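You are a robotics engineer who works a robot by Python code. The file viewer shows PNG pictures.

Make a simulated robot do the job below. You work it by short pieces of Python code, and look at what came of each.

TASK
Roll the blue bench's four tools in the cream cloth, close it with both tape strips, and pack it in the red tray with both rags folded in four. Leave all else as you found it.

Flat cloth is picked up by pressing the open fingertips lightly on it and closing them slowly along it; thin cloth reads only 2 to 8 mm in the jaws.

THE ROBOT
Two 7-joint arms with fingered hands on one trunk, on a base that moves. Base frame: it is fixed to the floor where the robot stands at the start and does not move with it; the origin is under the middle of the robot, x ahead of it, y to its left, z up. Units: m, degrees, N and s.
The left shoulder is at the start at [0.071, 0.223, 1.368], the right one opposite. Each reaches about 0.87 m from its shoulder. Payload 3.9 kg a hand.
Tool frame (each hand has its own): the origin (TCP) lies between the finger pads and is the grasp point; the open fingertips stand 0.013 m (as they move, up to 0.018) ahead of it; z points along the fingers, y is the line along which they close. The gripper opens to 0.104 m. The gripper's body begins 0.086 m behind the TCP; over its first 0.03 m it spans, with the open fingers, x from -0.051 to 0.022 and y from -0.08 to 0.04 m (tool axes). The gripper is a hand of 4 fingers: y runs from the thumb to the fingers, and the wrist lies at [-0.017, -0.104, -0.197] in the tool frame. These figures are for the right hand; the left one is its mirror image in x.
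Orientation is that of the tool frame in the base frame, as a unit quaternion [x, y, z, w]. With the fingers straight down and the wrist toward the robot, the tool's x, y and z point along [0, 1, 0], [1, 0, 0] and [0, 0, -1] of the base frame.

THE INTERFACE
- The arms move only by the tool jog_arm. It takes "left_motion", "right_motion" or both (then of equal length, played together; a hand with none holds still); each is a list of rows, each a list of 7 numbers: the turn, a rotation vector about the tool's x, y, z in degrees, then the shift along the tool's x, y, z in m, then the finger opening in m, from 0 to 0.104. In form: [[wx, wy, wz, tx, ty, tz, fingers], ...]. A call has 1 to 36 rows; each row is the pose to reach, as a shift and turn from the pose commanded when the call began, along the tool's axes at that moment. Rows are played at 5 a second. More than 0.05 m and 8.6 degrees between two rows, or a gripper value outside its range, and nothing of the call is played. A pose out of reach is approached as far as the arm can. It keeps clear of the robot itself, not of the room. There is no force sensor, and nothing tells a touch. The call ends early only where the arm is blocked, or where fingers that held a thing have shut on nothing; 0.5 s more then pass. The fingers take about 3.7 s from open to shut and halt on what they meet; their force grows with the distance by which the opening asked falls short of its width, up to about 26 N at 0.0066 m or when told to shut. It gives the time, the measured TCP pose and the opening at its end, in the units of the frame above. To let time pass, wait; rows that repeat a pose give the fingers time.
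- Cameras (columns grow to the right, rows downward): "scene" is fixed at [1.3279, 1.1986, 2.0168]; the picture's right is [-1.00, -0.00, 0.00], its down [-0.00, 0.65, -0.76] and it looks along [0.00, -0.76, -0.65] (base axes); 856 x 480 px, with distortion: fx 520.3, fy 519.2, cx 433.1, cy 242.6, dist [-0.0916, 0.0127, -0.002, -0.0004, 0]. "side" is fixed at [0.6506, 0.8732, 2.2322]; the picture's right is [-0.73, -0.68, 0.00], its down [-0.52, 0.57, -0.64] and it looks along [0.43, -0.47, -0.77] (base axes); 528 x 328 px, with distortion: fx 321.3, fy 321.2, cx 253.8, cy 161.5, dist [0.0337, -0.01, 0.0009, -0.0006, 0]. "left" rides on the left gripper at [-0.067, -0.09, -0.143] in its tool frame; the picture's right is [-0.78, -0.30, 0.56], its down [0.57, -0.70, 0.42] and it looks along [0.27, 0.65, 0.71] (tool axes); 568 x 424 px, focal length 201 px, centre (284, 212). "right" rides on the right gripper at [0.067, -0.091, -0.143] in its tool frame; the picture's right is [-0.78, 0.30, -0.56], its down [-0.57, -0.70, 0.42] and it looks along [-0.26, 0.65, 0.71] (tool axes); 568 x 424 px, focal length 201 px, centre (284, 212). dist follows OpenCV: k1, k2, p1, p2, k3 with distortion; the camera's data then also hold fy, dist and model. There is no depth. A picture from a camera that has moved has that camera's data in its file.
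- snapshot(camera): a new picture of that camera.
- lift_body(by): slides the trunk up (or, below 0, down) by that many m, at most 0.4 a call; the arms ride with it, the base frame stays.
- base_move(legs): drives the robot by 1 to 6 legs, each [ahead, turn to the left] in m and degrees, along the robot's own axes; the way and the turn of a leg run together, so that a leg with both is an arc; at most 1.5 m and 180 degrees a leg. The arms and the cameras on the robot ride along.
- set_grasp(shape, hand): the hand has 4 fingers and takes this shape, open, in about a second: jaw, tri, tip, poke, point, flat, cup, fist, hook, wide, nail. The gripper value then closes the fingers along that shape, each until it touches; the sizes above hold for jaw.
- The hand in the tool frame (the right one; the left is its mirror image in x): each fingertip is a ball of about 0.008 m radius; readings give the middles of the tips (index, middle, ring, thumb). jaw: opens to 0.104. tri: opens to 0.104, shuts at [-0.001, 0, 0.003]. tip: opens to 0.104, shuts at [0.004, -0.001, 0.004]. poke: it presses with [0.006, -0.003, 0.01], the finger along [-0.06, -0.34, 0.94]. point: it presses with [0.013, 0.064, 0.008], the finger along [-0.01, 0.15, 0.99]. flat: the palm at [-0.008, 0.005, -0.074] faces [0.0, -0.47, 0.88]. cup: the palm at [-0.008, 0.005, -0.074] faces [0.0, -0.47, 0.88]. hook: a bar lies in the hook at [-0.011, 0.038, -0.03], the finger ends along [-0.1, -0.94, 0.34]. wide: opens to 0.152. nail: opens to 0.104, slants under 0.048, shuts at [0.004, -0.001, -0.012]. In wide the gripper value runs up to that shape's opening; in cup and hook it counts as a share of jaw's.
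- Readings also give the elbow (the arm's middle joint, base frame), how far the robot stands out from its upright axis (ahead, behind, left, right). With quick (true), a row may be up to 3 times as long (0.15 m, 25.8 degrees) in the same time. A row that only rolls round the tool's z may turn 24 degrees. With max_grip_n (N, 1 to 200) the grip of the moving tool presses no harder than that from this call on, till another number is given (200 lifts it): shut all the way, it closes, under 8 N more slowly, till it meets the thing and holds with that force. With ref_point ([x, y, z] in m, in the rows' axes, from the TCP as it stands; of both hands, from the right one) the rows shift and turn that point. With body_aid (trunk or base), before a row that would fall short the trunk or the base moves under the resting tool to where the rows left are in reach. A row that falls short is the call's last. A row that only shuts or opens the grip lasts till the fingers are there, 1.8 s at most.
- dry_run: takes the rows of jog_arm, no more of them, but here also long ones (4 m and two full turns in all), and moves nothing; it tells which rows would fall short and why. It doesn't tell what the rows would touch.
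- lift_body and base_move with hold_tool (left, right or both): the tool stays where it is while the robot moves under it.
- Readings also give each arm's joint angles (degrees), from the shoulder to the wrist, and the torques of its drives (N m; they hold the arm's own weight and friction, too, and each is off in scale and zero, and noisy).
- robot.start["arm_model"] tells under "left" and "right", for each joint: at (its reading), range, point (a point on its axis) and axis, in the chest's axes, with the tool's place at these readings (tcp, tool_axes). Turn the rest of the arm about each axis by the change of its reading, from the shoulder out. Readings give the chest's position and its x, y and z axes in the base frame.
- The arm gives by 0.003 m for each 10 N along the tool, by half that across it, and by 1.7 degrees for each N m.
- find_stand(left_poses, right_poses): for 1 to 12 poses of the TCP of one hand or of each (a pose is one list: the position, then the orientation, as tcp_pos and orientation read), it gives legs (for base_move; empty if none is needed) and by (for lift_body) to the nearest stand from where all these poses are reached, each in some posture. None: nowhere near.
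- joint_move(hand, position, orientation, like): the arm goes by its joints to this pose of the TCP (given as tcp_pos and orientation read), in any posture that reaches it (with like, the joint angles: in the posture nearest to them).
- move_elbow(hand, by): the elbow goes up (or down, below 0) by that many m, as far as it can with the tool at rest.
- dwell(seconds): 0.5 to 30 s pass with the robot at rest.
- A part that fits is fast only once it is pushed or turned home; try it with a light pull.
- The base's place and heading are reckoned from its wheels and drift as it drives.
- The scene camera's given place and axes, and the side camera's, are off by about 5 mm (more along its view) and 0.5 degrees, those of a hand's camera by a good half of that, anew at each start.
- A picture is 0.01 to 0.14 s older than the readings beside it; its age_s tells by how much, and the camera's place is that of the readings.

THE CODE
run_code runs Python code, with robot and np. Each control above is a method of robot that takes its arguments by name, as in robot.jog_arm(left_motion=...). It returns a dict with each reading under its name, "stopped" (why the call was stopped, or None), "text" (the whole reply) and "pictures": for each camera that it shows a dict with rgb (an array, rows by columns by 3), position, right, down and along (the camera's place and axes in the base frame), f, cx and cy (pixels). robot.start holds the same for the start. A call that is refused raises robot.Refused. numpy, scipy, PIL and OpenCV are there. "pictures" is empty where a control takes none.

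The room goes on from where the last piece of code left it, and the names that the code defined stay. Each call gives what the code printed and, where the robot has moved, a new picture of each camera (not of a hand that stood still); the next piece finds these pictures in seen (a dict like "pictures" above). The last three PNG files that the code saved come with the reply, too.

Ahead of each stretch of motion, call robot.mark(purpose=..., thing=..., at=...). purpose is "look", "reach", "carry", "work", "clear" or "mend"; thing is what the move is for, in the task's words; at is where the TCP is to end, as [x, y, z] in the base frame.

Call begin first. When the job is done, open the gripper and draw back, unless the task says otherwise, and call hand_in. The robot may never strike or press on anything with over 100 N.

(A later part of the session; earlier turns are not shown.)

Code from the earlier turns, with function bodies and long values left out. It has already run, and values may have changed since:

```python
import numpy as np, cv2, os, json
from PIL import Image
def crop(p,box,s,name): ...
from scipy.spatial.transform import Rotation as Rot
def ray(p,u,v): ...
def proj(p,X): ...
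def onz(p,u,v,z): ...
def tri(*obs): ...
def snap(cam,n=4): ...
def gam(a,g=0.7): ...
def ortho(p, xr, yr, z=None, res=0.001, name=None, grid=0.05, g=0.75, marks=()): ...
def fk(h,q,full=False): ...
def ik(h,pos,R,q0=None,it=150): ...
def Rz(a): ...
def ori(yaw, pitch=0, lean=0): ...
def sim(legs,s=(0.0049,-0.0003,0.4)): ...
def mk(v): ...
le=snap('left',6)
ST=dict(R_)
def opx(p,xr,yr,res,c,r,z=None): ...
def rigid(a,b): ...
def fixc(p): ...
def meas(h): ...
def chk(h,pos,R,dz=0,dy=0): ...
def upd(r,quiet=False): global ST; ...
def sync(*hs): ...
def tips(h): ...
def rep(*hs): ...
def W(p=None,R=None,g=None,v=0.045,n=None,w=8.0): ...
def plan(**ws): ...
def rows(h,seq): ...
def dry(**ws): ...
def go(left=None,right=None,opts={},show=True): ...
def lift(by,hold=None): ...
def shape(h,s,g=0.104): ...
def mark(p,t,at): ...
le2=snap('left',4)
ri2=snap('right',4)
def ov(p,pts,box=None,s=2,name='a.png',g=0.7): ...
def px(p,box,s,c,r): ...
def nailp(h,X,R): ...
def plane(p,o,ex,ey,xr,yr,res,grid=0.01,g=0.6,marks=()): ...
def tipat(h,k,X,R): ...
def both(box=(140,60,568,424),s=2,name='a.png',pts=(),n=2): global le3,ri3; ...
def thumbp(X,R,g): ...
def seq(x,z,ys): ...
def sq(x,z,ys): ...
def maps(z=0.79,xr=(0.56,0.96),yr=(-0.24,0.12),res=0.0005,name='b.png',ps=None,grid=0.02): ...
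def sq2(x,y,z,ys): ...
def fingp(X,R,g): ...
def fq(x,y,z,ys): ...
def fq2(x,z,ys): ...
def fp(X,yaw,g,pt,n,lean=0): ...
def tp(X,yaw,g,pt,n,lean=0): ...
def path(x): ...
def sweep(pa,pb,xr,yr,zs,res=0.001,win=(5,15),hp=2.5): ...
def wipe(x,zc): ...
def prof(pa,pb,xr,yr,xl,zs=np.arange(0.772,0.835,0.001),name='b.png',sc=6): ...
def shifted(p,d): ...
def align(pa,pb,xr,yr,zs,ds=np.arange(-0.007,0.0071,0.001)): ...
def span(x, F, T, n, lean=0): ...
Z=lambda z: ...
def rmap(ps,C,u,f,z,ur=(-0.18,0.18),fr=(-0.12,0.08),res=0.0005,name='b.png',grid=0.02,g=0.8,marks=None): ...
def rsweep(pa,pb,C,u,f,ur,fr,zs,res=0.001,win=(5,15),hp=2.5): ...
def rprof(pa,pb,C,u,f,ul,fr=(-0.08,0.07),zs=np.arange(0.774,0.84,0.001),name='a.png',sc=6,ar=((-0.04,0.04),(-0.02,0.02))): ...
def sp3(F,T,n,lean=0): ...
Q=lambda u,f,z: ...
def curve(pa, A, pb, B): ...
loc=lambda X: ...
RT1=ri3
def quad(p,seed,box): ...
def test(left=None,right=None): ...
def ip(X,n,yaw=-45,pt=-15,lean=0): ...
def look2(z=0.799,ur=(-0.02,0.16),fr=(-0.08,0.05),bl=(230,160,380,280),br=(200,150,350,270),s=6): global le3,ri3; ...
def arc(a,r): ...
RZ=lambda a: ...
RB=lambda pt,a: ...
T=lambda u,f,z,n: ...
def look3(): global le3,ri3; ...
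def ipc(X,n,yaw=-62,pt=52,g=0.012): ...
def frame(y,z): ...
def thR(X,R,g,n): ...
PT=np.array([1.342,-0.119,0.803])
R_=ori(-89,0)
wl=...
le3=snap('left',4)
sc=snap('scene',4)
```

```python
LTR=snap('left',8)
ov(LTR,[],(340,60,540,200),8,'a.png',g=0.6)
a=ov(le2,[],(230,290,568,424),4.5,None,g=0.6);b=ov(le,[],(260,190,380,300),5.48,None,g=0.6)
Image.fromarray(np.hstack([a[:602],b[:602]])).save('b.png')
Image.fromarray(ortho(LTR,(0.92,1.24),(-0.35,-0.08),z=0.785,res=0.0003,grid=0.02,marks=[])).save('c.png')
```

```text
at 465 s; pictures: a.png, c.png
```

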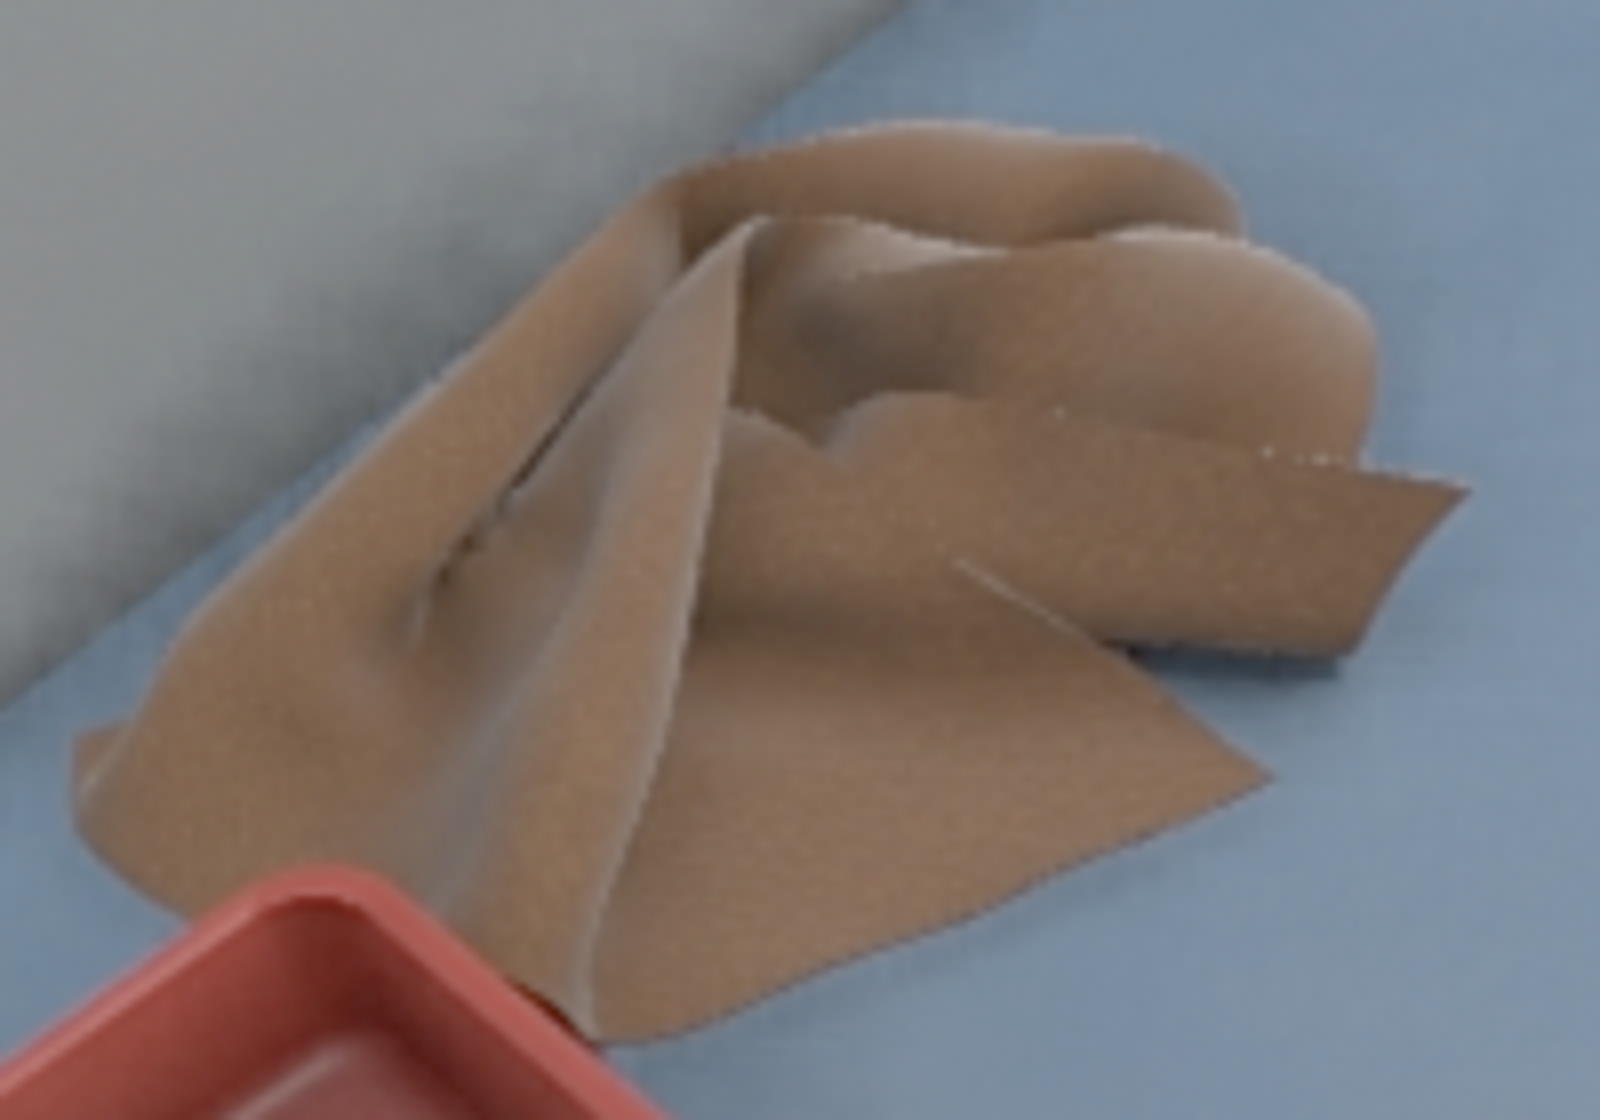

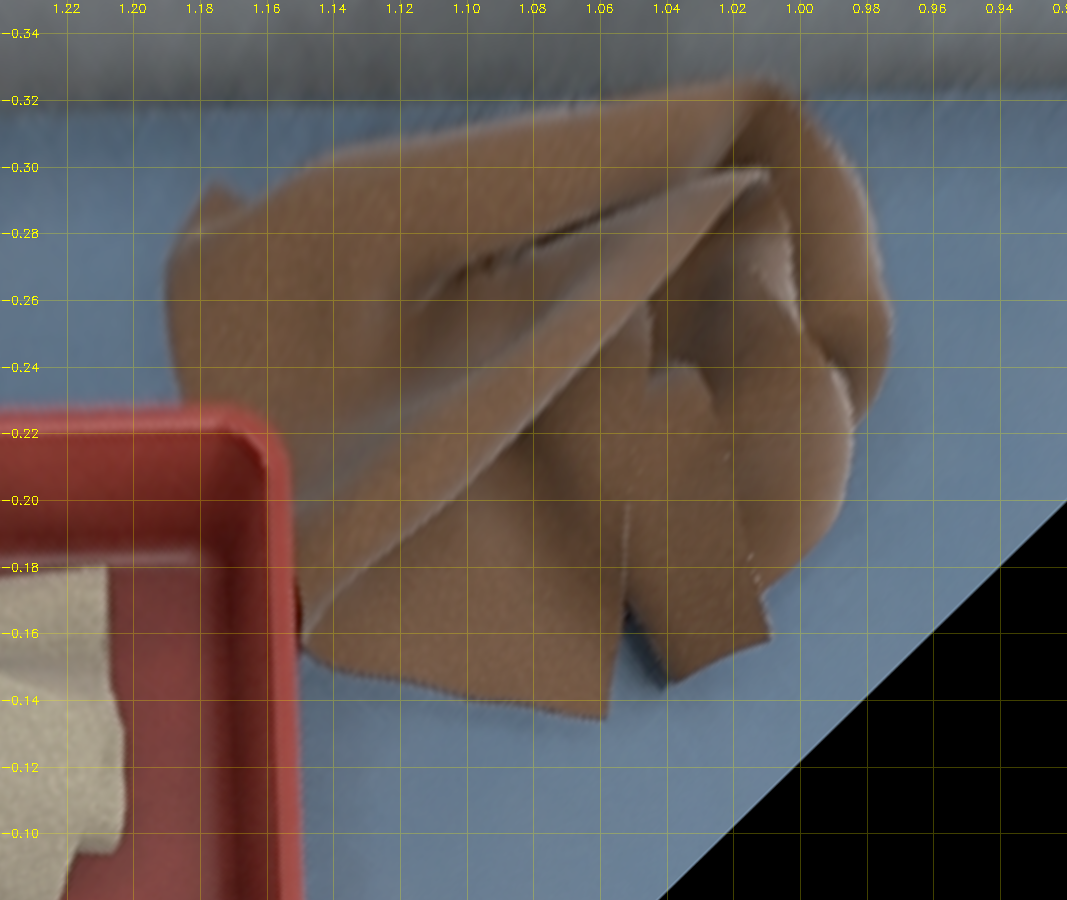

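```python
mark('reach','brown rag',[1.15,-0.11,0.89])
wl=[W(np.array([1.15,-0.11,0.89]),ori(-92,10),0.06,n=5)]
if test(left=wl): go(left=wl)
LB1=snap('left',8);ov(LB1,[],(230,90,490,290),6,'a.png',g=0.6)
Image.fromarray(ortho(LB1,(0.92,1.24),(-0.35,-0.08),z=0.785,res=0.0003,grid=0.02,marks=[])).save('c.png')
```

```text
ok
left joints allow a turn about the tool's z of: [220.0, -150.0]
left p [ 1.1514 -0.1119  0.8907] err mm [ 1.4 -1.9  0.7] deg [-0.6  0.  -0.2] gap 0.0605 
   q [-2.7, 45.0, -20.7, 112.7, 15.9, -47.9, 33.8] tq [7.67, 5.91, 6.8, 5.95, -0.95, 0.79, 0.03] elb [1.2579, 0.365, 1.0611] 
   tips [[1.1399, -0.1491, 0.8936], [1.1609, -0.1498, 0.8933], [1.1833, -0.1518, 0.8967], [1.1529, -0.075, 0.8811]]
chest [0.8341, 0.4285, 1.2742] t 467.2
at 467 s; pictures: scene, left, side, a.png, c.png
```

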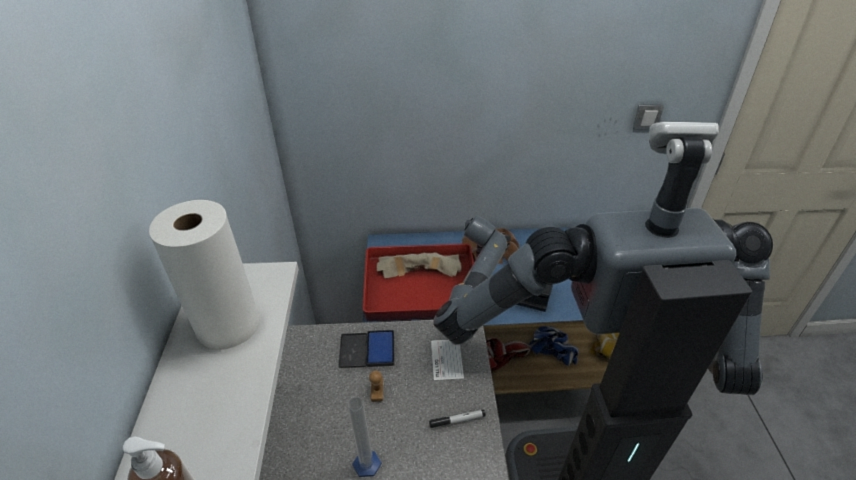

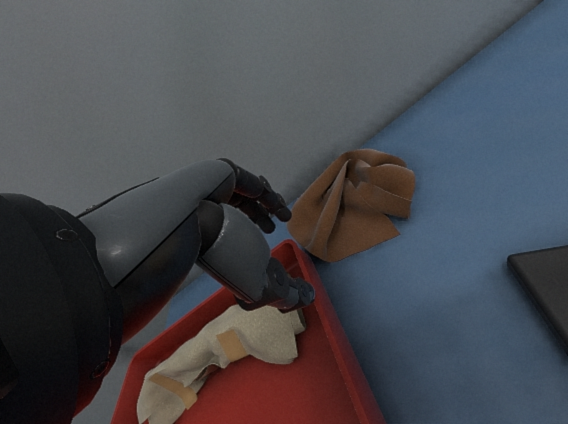

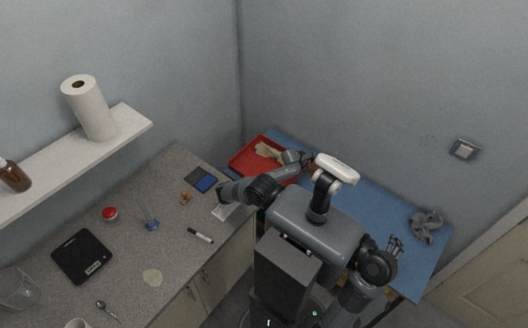

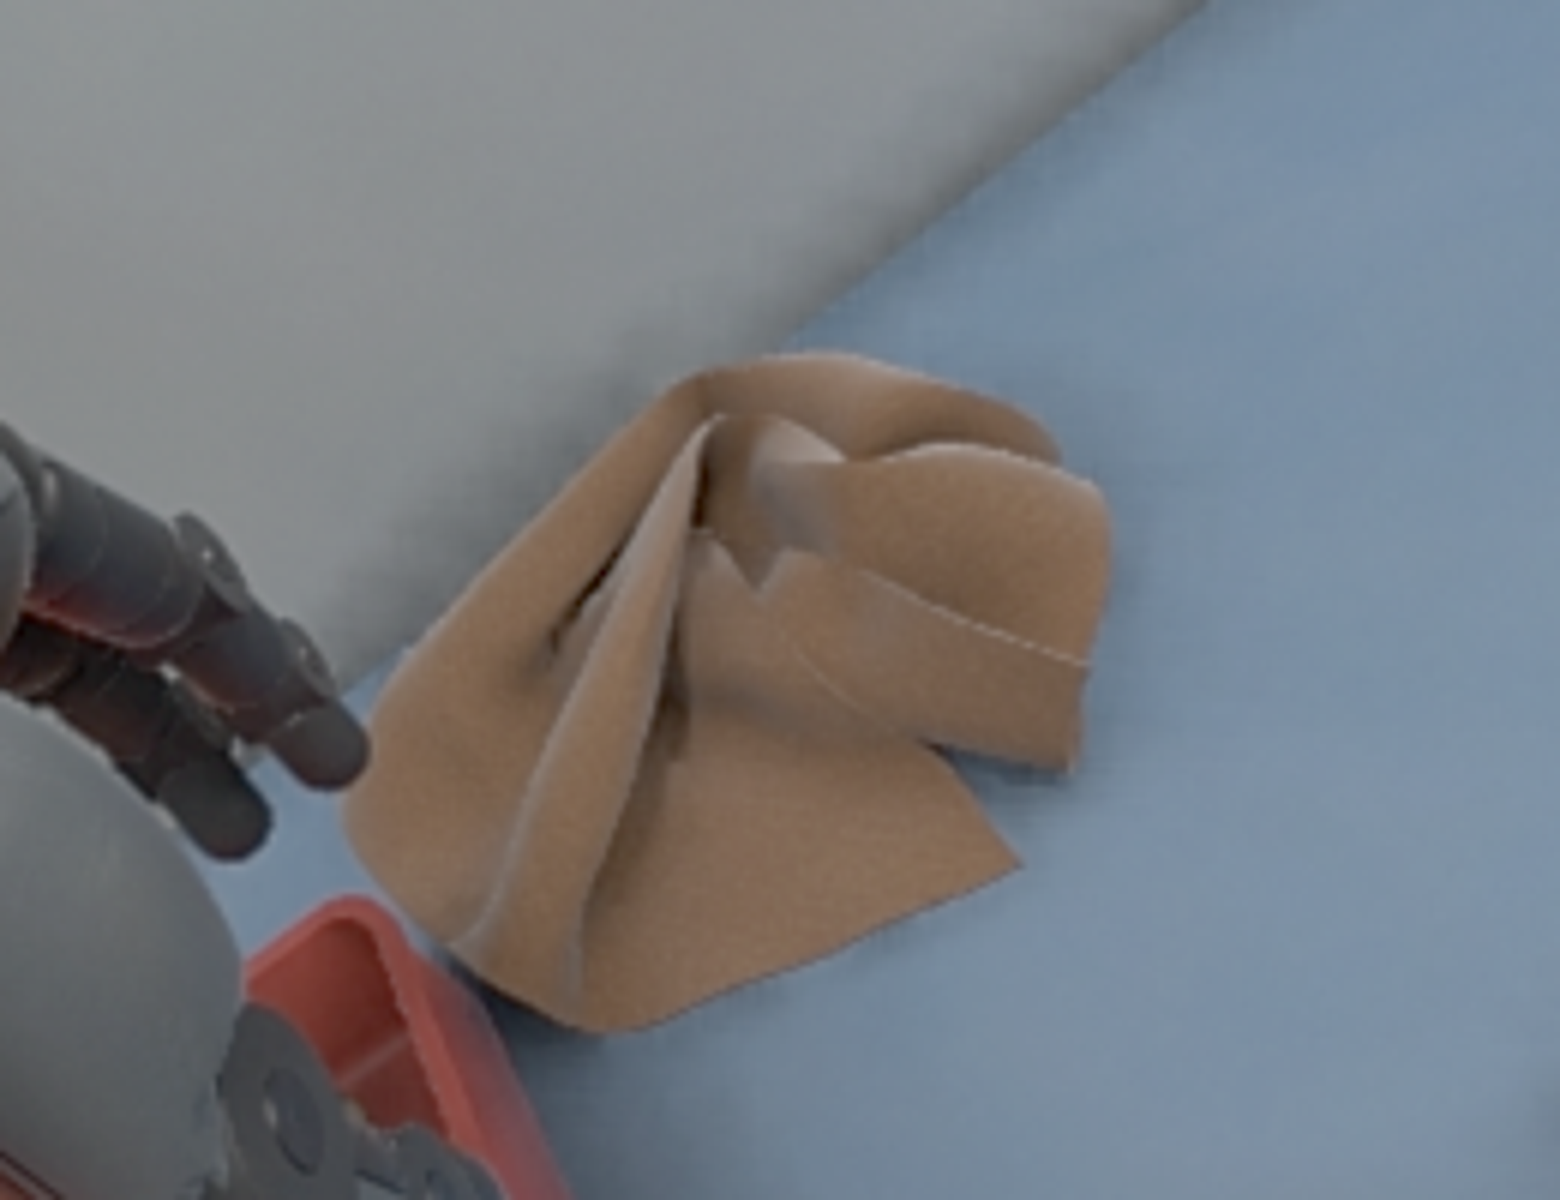

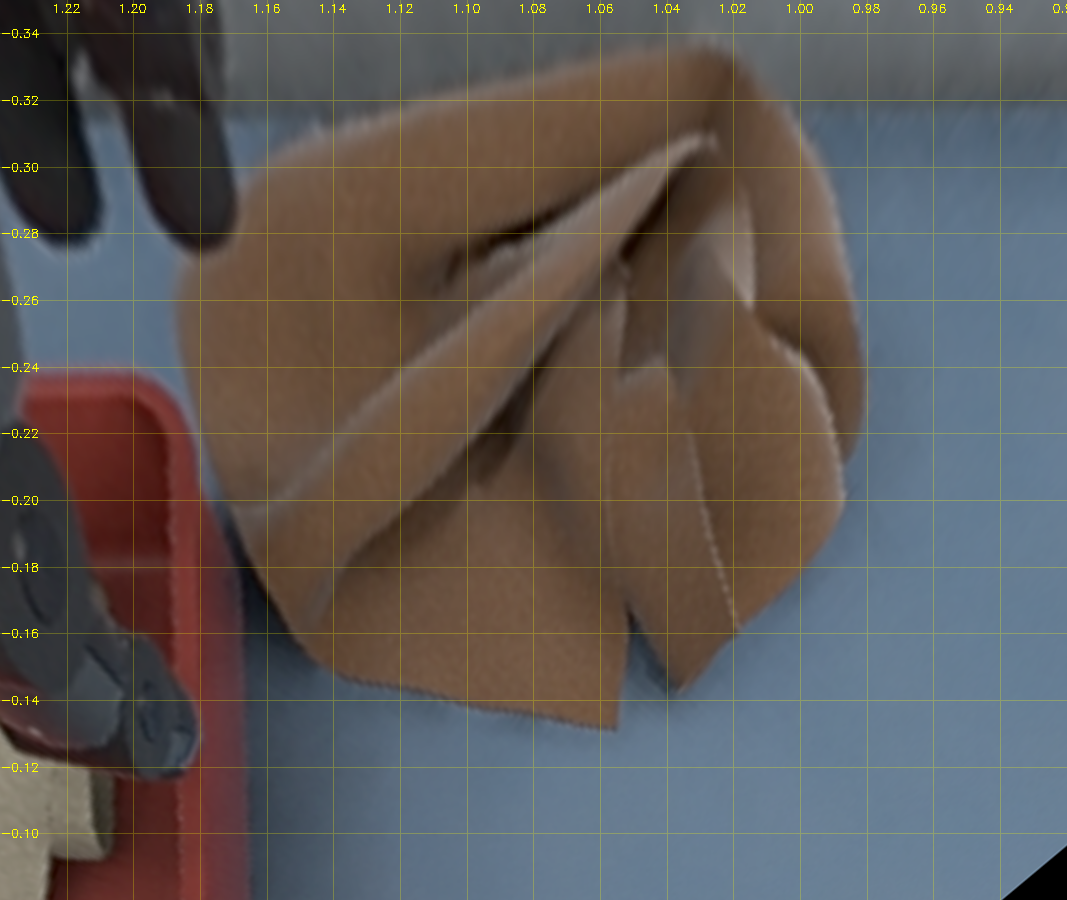

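```python
def crop(p,X,r=0.075,sz=600,g=0.55,pts=()):
    uv=proj(p,np.array(X));d=np.linalg.norm(np.array(p['position'])-X);h=max(12,int(r*p['f']/d*1.2))
    box=(int(uv[0])-h,int(uv[1])-h,int(uv[0])+h,int(uv[1])+h);s=sz/(2*h)
    im=ov(p,pts,box,s,None,g=g);im=cv2.resize(im,(sz,sz));return im,box,s
X=np.array([1.03,-0.19,0.80])
ims=[crop(p,X)[0] for p in (LB1,LTR,le2,le,RT1,ri2)]
Image.fromarray(np.vstack([np.hstack(ims[:3]),np.hstack(ims[3:])])).save('a.png')
b1=(340,60,540,200);b2=(230,90,490,290)
for nm,a,b in [('c1',(1275,775),(1023,865)),('c2',(1470,488),(1087,665)),('low',(1352,657),(1076,765)),('notch',(835,462),(760,592))]:
    r=tri(px(LTR,b1,8,*a),px(LB1,b2,6,*b));print(nm,r[0],r[1])
```

```text
c1 [ 1.0536 -0.1371  0.7769] [0.0011, 0.0011]
c2 [ 1.0243 -0.1471  0.8048] [0.0003, 0.0003]
low [ 1.0329 -0.1482  0.7773] [0.0001, 0.0001]
notch [ 1.0559 -0.2207  0.7995] [0.0003, 0.0003]
at 467 s; pictures: a.png
```

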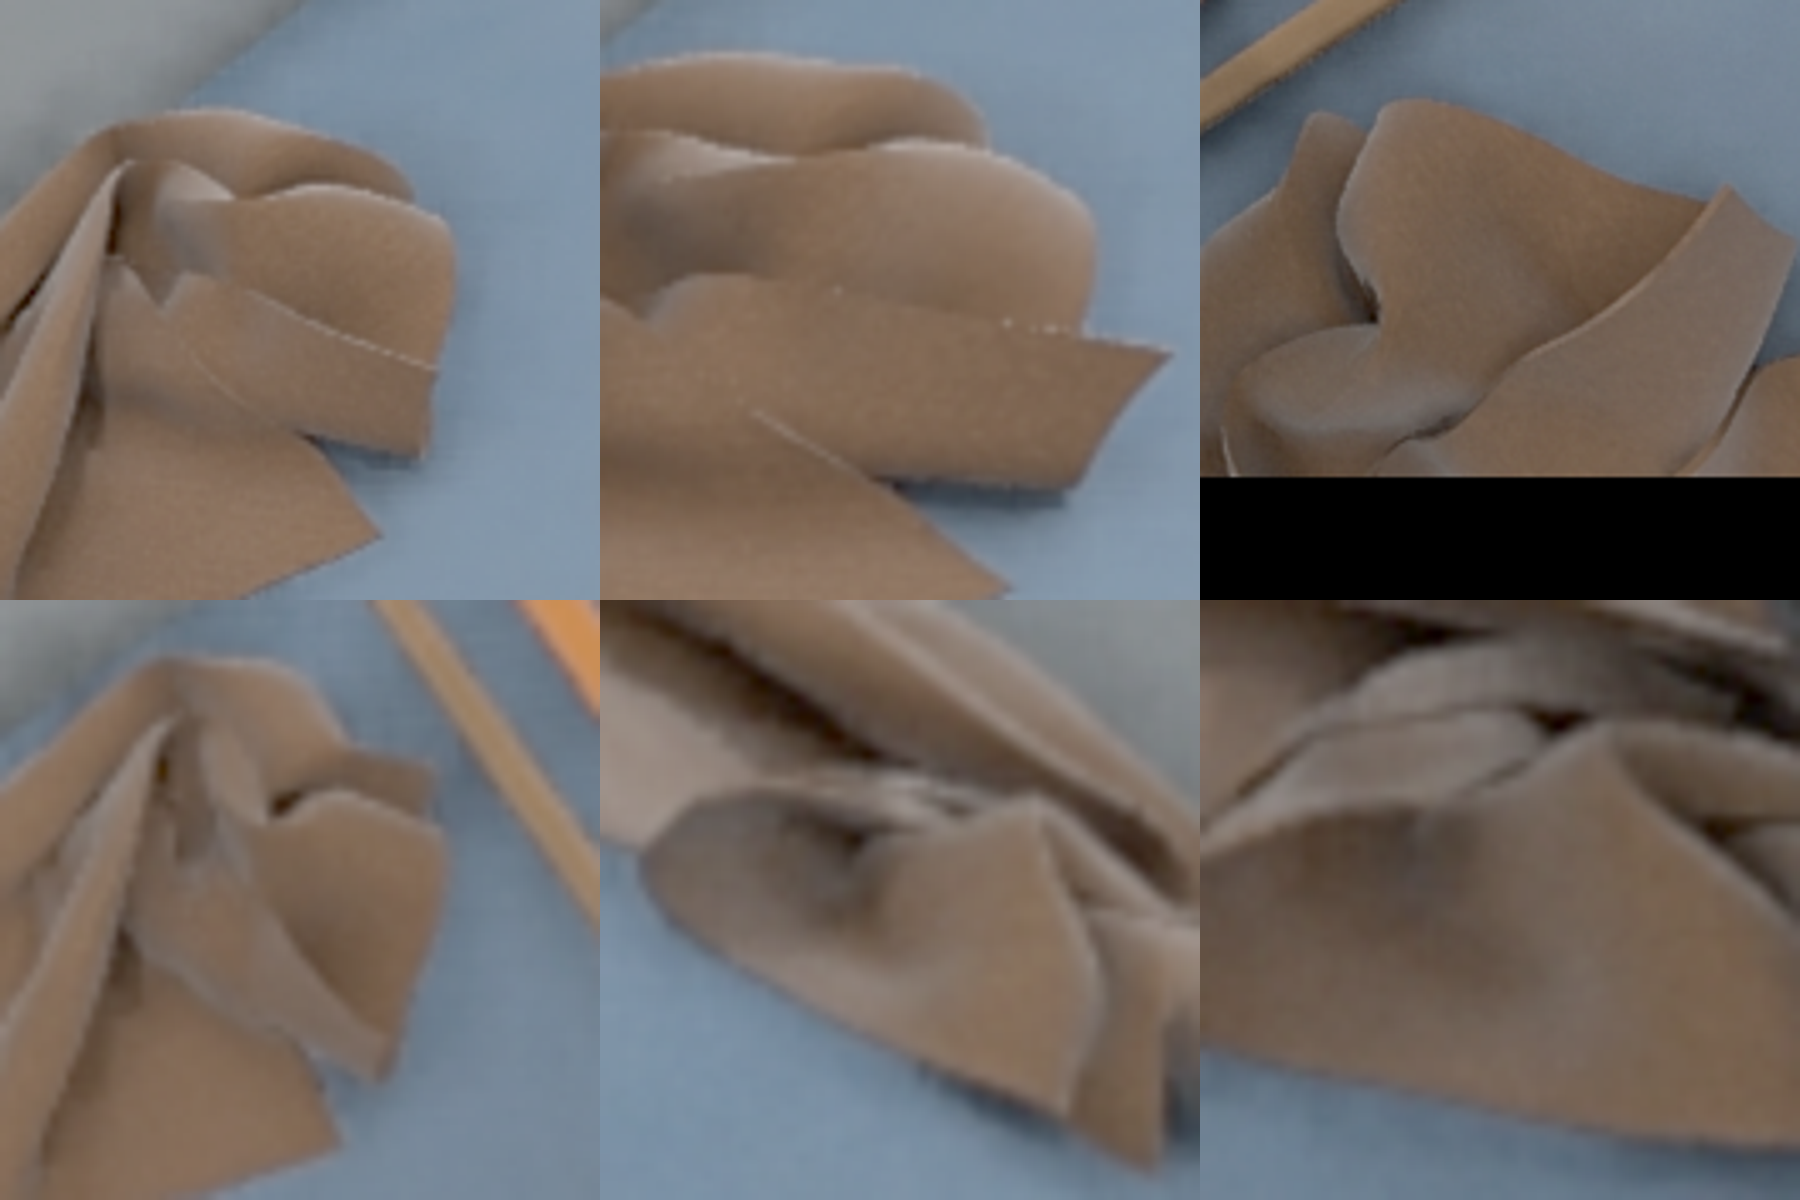

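```python
shape('left','tri');print(ST['left_fingertips'])
RG=ori(-166,-4,12);PG=np.array([1.0335,-0.161,0.795])
wl=[W(np.array([1.08,-0.135,0.875]),ori(-135,4,6),0.06,n=5),W(PG-0.05*RG[:,2],RG,0.04,n=5),W(PG-0.03*RG[:,2],RG,0.038,n=2)]
print(chk('left',PG,RG))
mark('reach','brown rag: corner',PG)
if test(left=wl+[W(PG,RG,0.036)]):
    go(left=wl)
    LB2=snap('left',6);ov(LB2,[np.array([1.0243,-0.1471,0.8048]),np.array([1.0329,-0.1482,0.778]),PG]+list(tips('left')),(200,130,440,350),5,'a.png',g=0.6)
```

```text
[[-0.0121, 0.0574, 0.0028], [0.0108, 0.0594, 0.0045], [0.0298, -0.0063, -0.0508], [-0.0002, -0.0591, 0.0016]]
(array([ 40.,  48., -61.,  83.,  80., -40., -51.]), 0.0, array([1.24, 0.19, 1.13]))
ok
left joints allow a turn about the tool's z of: [150.0, -140.0]
left p [ 1.0304 -0.1574  0.8251] err mm [ 0.4 -1.9  0.8] deg [-0.3 -0.1 -0.2] gap 0.0385 
   q [35.0, 47.7, -51.8, 89.2, 73.3, -47.2, -48.9] tq [13.15, 5.26, 8.16, 3.92, -0.59, 0.64, 0.07] elb [1.2489, 0.202, 1.121] 
   tips [[1.0022, -0.1566, 0.8171], [1.0074, -0.175, 0.8218], [1.0379, -0.174, 0.8854], [1.0579, -0.1514, 0.824]]
chest [0.8338, 0.4282, 1.2742] t 471.4
at 471 s; pictures: scene, left, side, a.png
```

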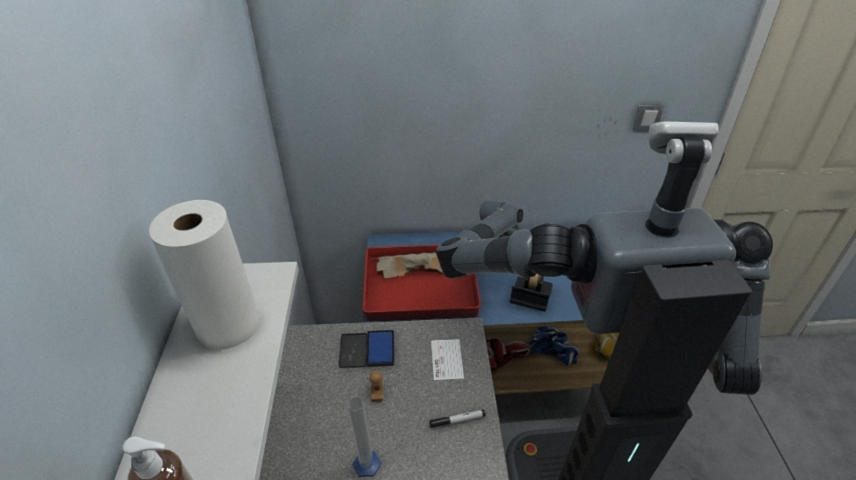

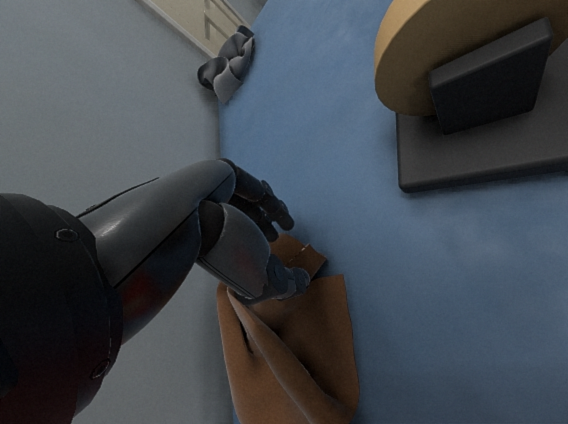

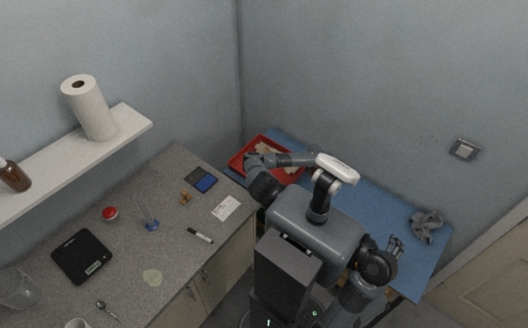

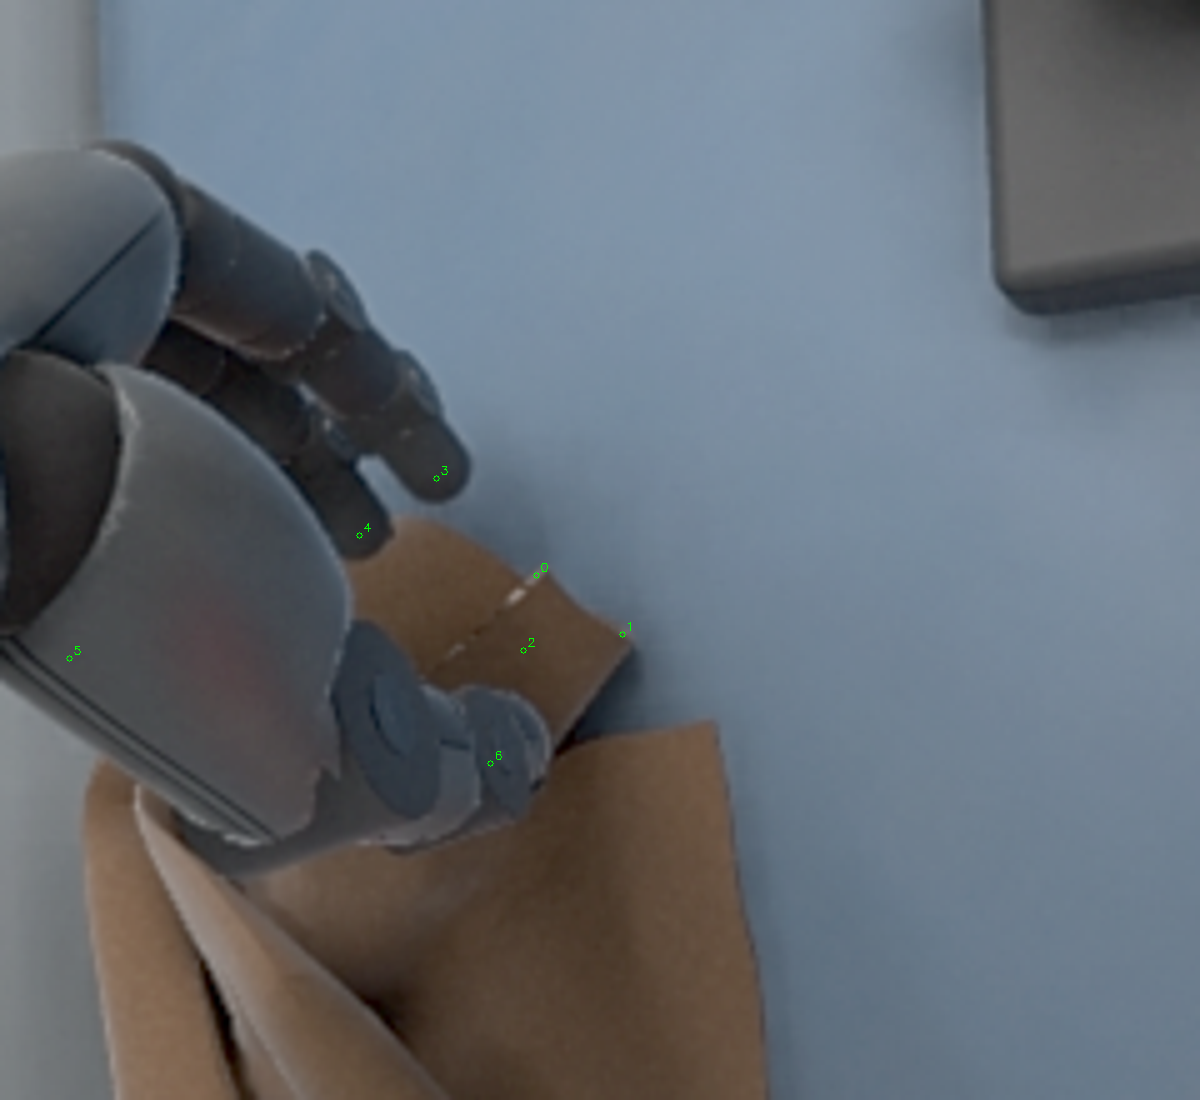

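```python
PG=np.array([1.033,-0.160,0.7955])
wl=[W(PG,RG,0.034,n=3),W(PG,RG,0.0,n=5),W(n=2)]
go(left=wl,opts=dict(max_grip_n=20))
mark('carry','brown rag',[0.8,-0.12,1.1])
go(left=[W(PG+np.array([-0.003,0.003,0.02]),RG,0.0,n=2),W(PG+np.array([-0.015,0.005,0.06]),RG,0.0,n=2)])
LB3=snap('left',4);ov(LB3,[],(160,130,440,424),4,'a.png',g=0.6)
```

```text
left joints allow a turn about the tool's z of: [140.0, -130.0]
left p [ 1.0337 -0.1619  0.7965] err mm [ 0.7 -1.9  1. ] deg [-0.3 -0.1 -0.2] gap 0.0058 
   q [35.0, 44.5, -52.7, 83.2, 74.2, -45.2, -53.0] tq [14.05, 4.77, 7.66, 4.05, -0.49, 0.53, 0.07] elb [1.2358, 0.1982, 1.111] 
   tips [[1.022, -0.1578, 0.7899], [1.0288, -0.1746, 0.7959], [1.0388, -0.1772, 0.865], [1.0386, -0.1602, 0.7956]]
chest [0.8339, 0.4284, 1.2742] t 475.1
left joints allow a turn about the tool's z of: [160.0, -160.0]
left p [ 1.0191 -0.1568  0.8567] err mm [ 1.1 -1.8  1.2] deg [-0.5 -0.1 -0.1] gap 0.004 
   q [36.7, 50.1, -52.0, 94.3, 72.5, -49.0, -43.8] tq [13.99, 4.84, 8.64, 3.62, -0.44, 0.48, -0.02] elb [1.2558, 0.1989, 1.1331] 
   tips [[1.0074, -0.1528, 0.8501], [1.0142, -0.1695, 0.8562], [1.0239, -0.1714, 0.926], [1.024, -0.155, 0.8558]]
chest [0.8341, 0.4284, 1.2732] t 476.4
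at 476 s; pictures: scene, left, side, a.png
```

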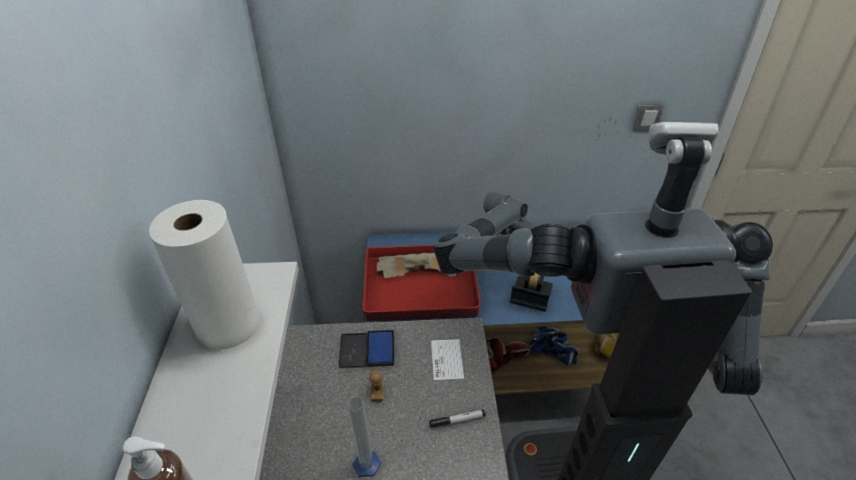

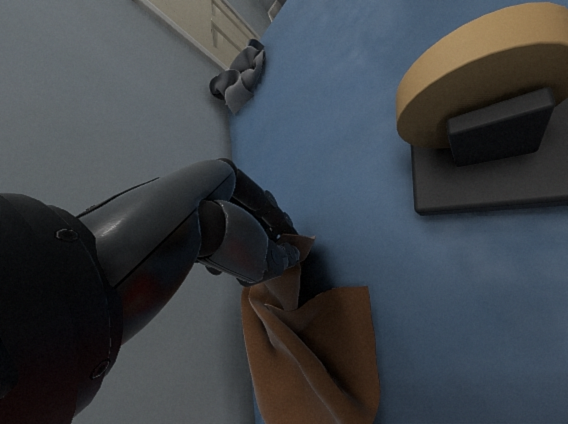

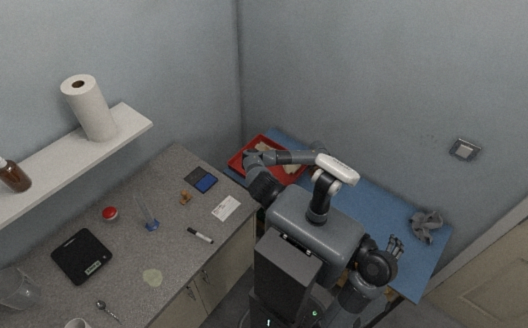

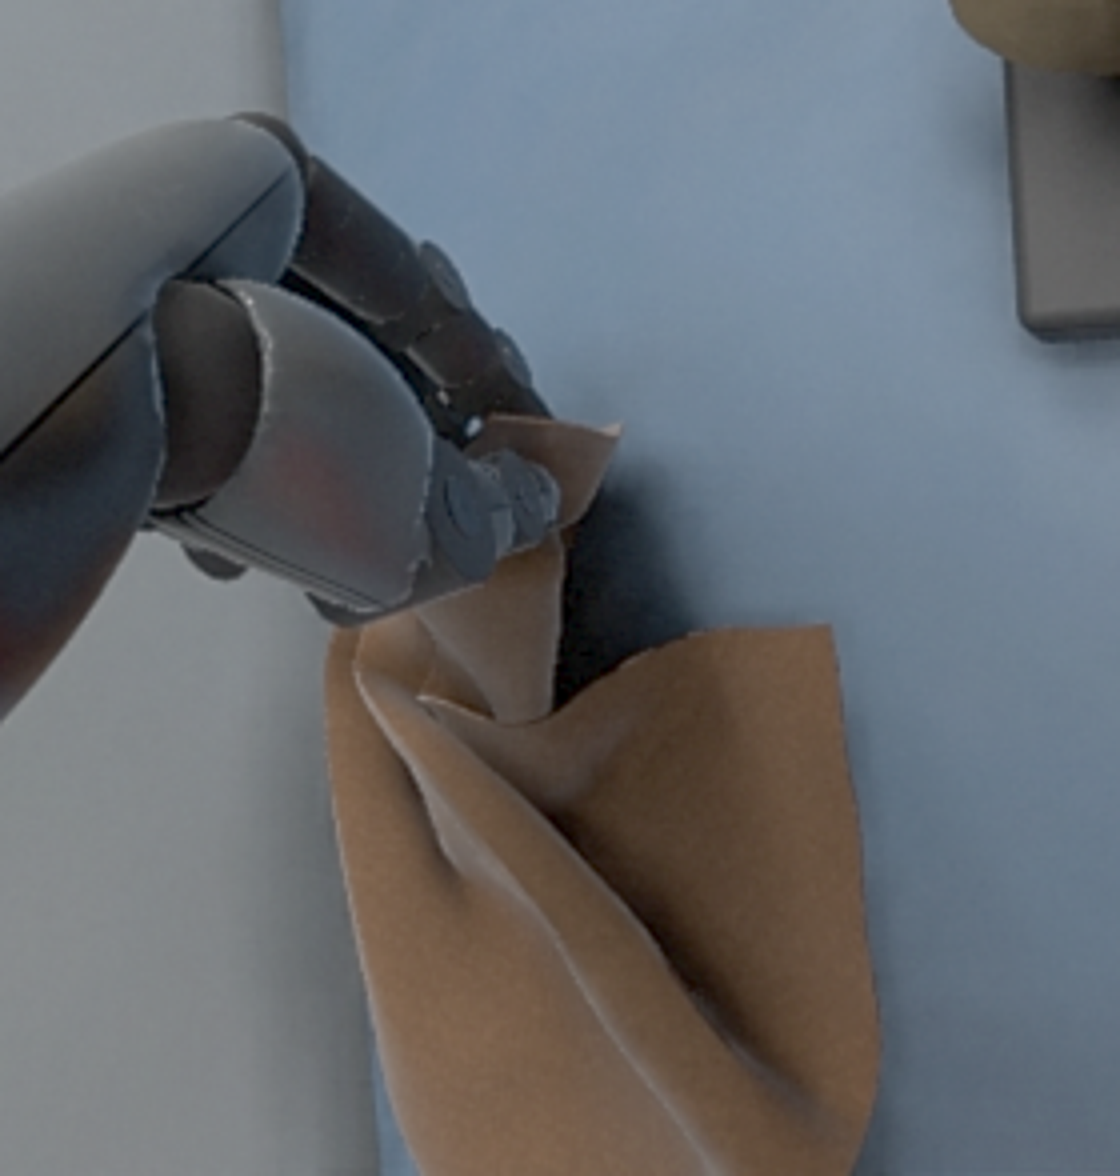

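```python
RH=ori(-100,15,-38);PH=np.array([0.80,-0.14,1.13])
wl=[W(np.array([0.99,-0.16,0.94]),ori(-150,0,0),0.0,n=3),W(np.array([0.92,-0.16,1.04]),ori(-128,8,-18),0.0,n=4),W(np.array([0.84,-0.15,1.115]),ori(-108,13,-32),0.0,n=4),W(PH,RH,0.0,n=3)]
print(chk('left',PH,RH))
if test(left=wl): go(left=wl)
def jm(h,p,R,like):
    r=upd(robot.joint_move(hand=h,position=[float(x) for x in p],orientation=[float(x) for x in Rot.from_matrix(R).as_quat()],like=like));sync(h);print(r['stopped']);rep(h);return r
PRw=np.array([0.60,-0.03,0.93]);RRw=ori(-55,35)
c=np.array(ST['chest position']);Rc=np.array(ST['chest axes']).T
q,e,_=ik('right',Rc.T@(PRw-c),Rc.T@RRw,[-8,45,-25,120,35,-40,-5]);print(q.round(0),e)
LB4=snap('left',3);ov(LB4,[],None,2,'a.png',g=0.6)
```

```text
(array([ 33.,  26., -38., 121.,  22., -66.,  71.]), 0.0, array([1.16, 0.19, 1.07]))
ok
left joints allow a turn about the tool's z of: [50.0, -100.0]
left p [ 0.7999 -0.1383  1.1314] err mm [-0.1  1.7  1.4] deg [-0.2 -0.2 -0.2] gap 0.004 
   q [35.5, 31.1, -40.6, 121.5, 23.6, -63.3, 75.5] tq [12.51, 0.98, 6.98, 4.91, -1.04, 0.83, -0.01] elb [1.182, 0.179, 1.0821] 
   tips [[0.7908, -0.1483, 1.1352], [0.8067, -0.148, 1.1246], [0.8636, -0.1273, 1.1607], [0.7995, -0.133, 1.1296]]
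chest [0.8334, 0.4285, 1.2732] t 479.7
[-33.  63. -11. 130.  58.  -2. -13.] 9.987974610160005e-05
at 480 s; pictures: scene, left, side, a.png
```

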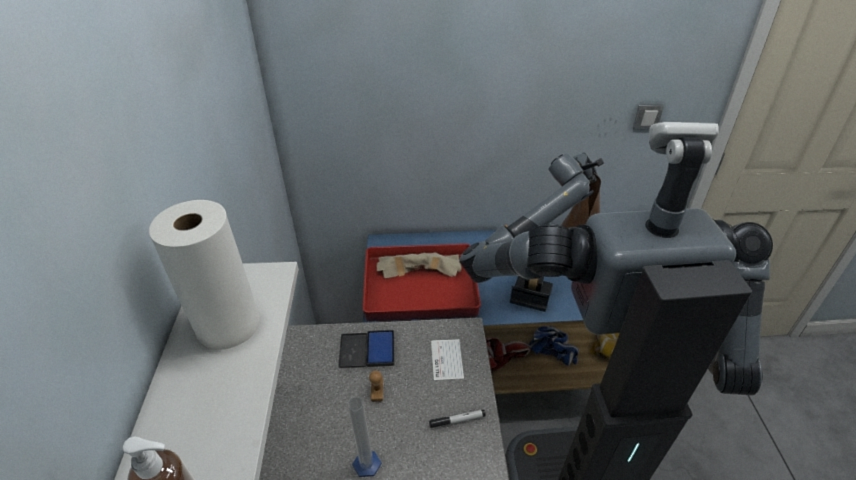

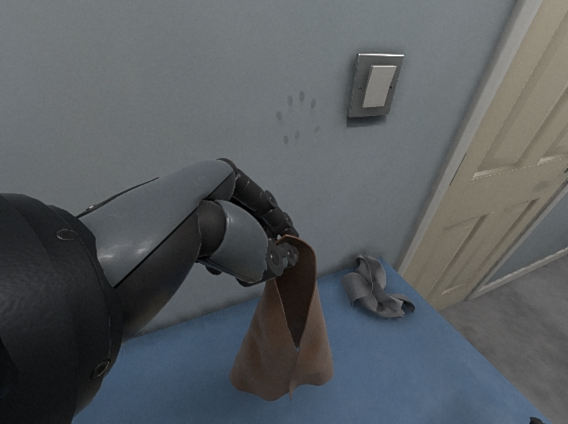

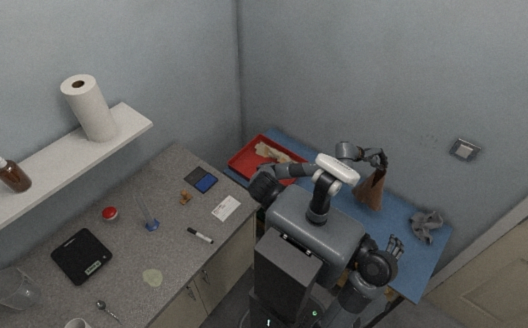

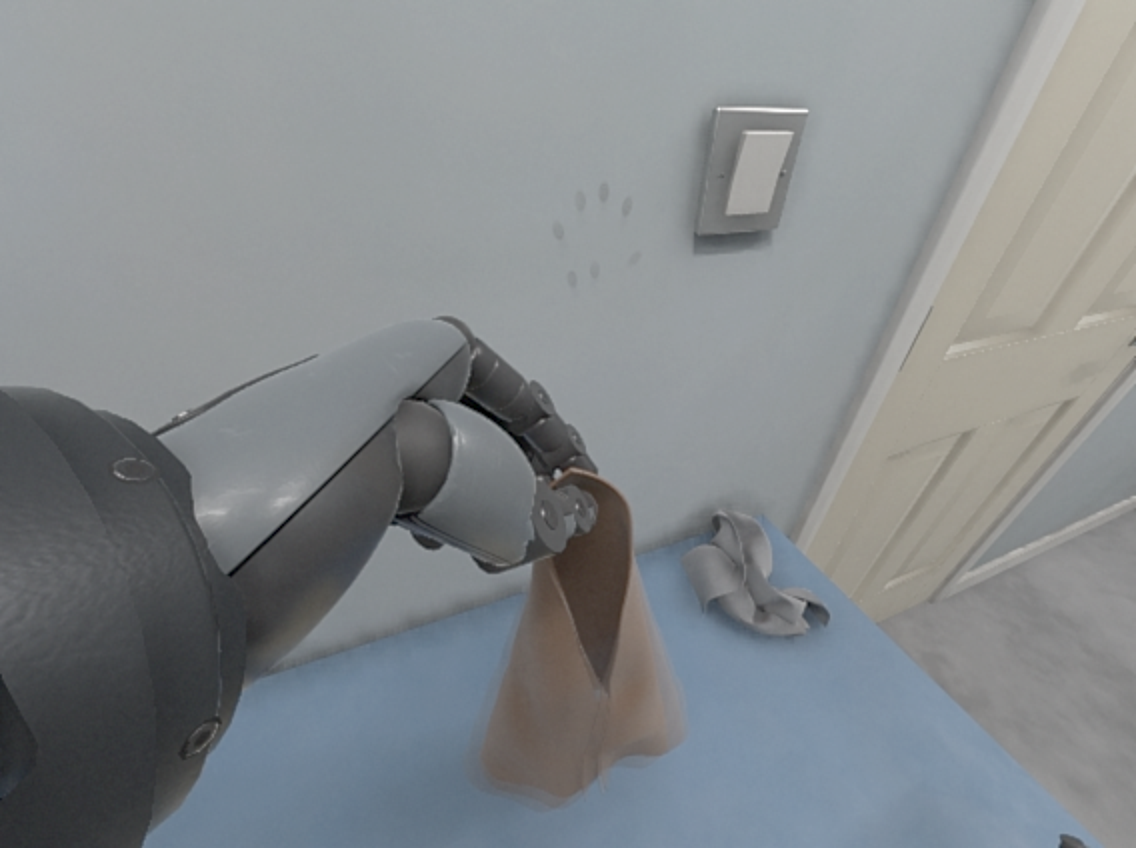

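```python
robot.dwell(seconds=1.5)
le3=snap('left',4);ri3=snap('right',4)
bl=(200,225,370,420);br=(60,60,320,360)
a=ov(le3,[],bl,5,None,g=0.55);b=ov(ri3,[],br,975/300,None,g=0.5)
Image.fromarray(np.hstack([a,b[:975]])).save('a.png')
```

```text
at 485 s; pictures: scene, side, a.png
```

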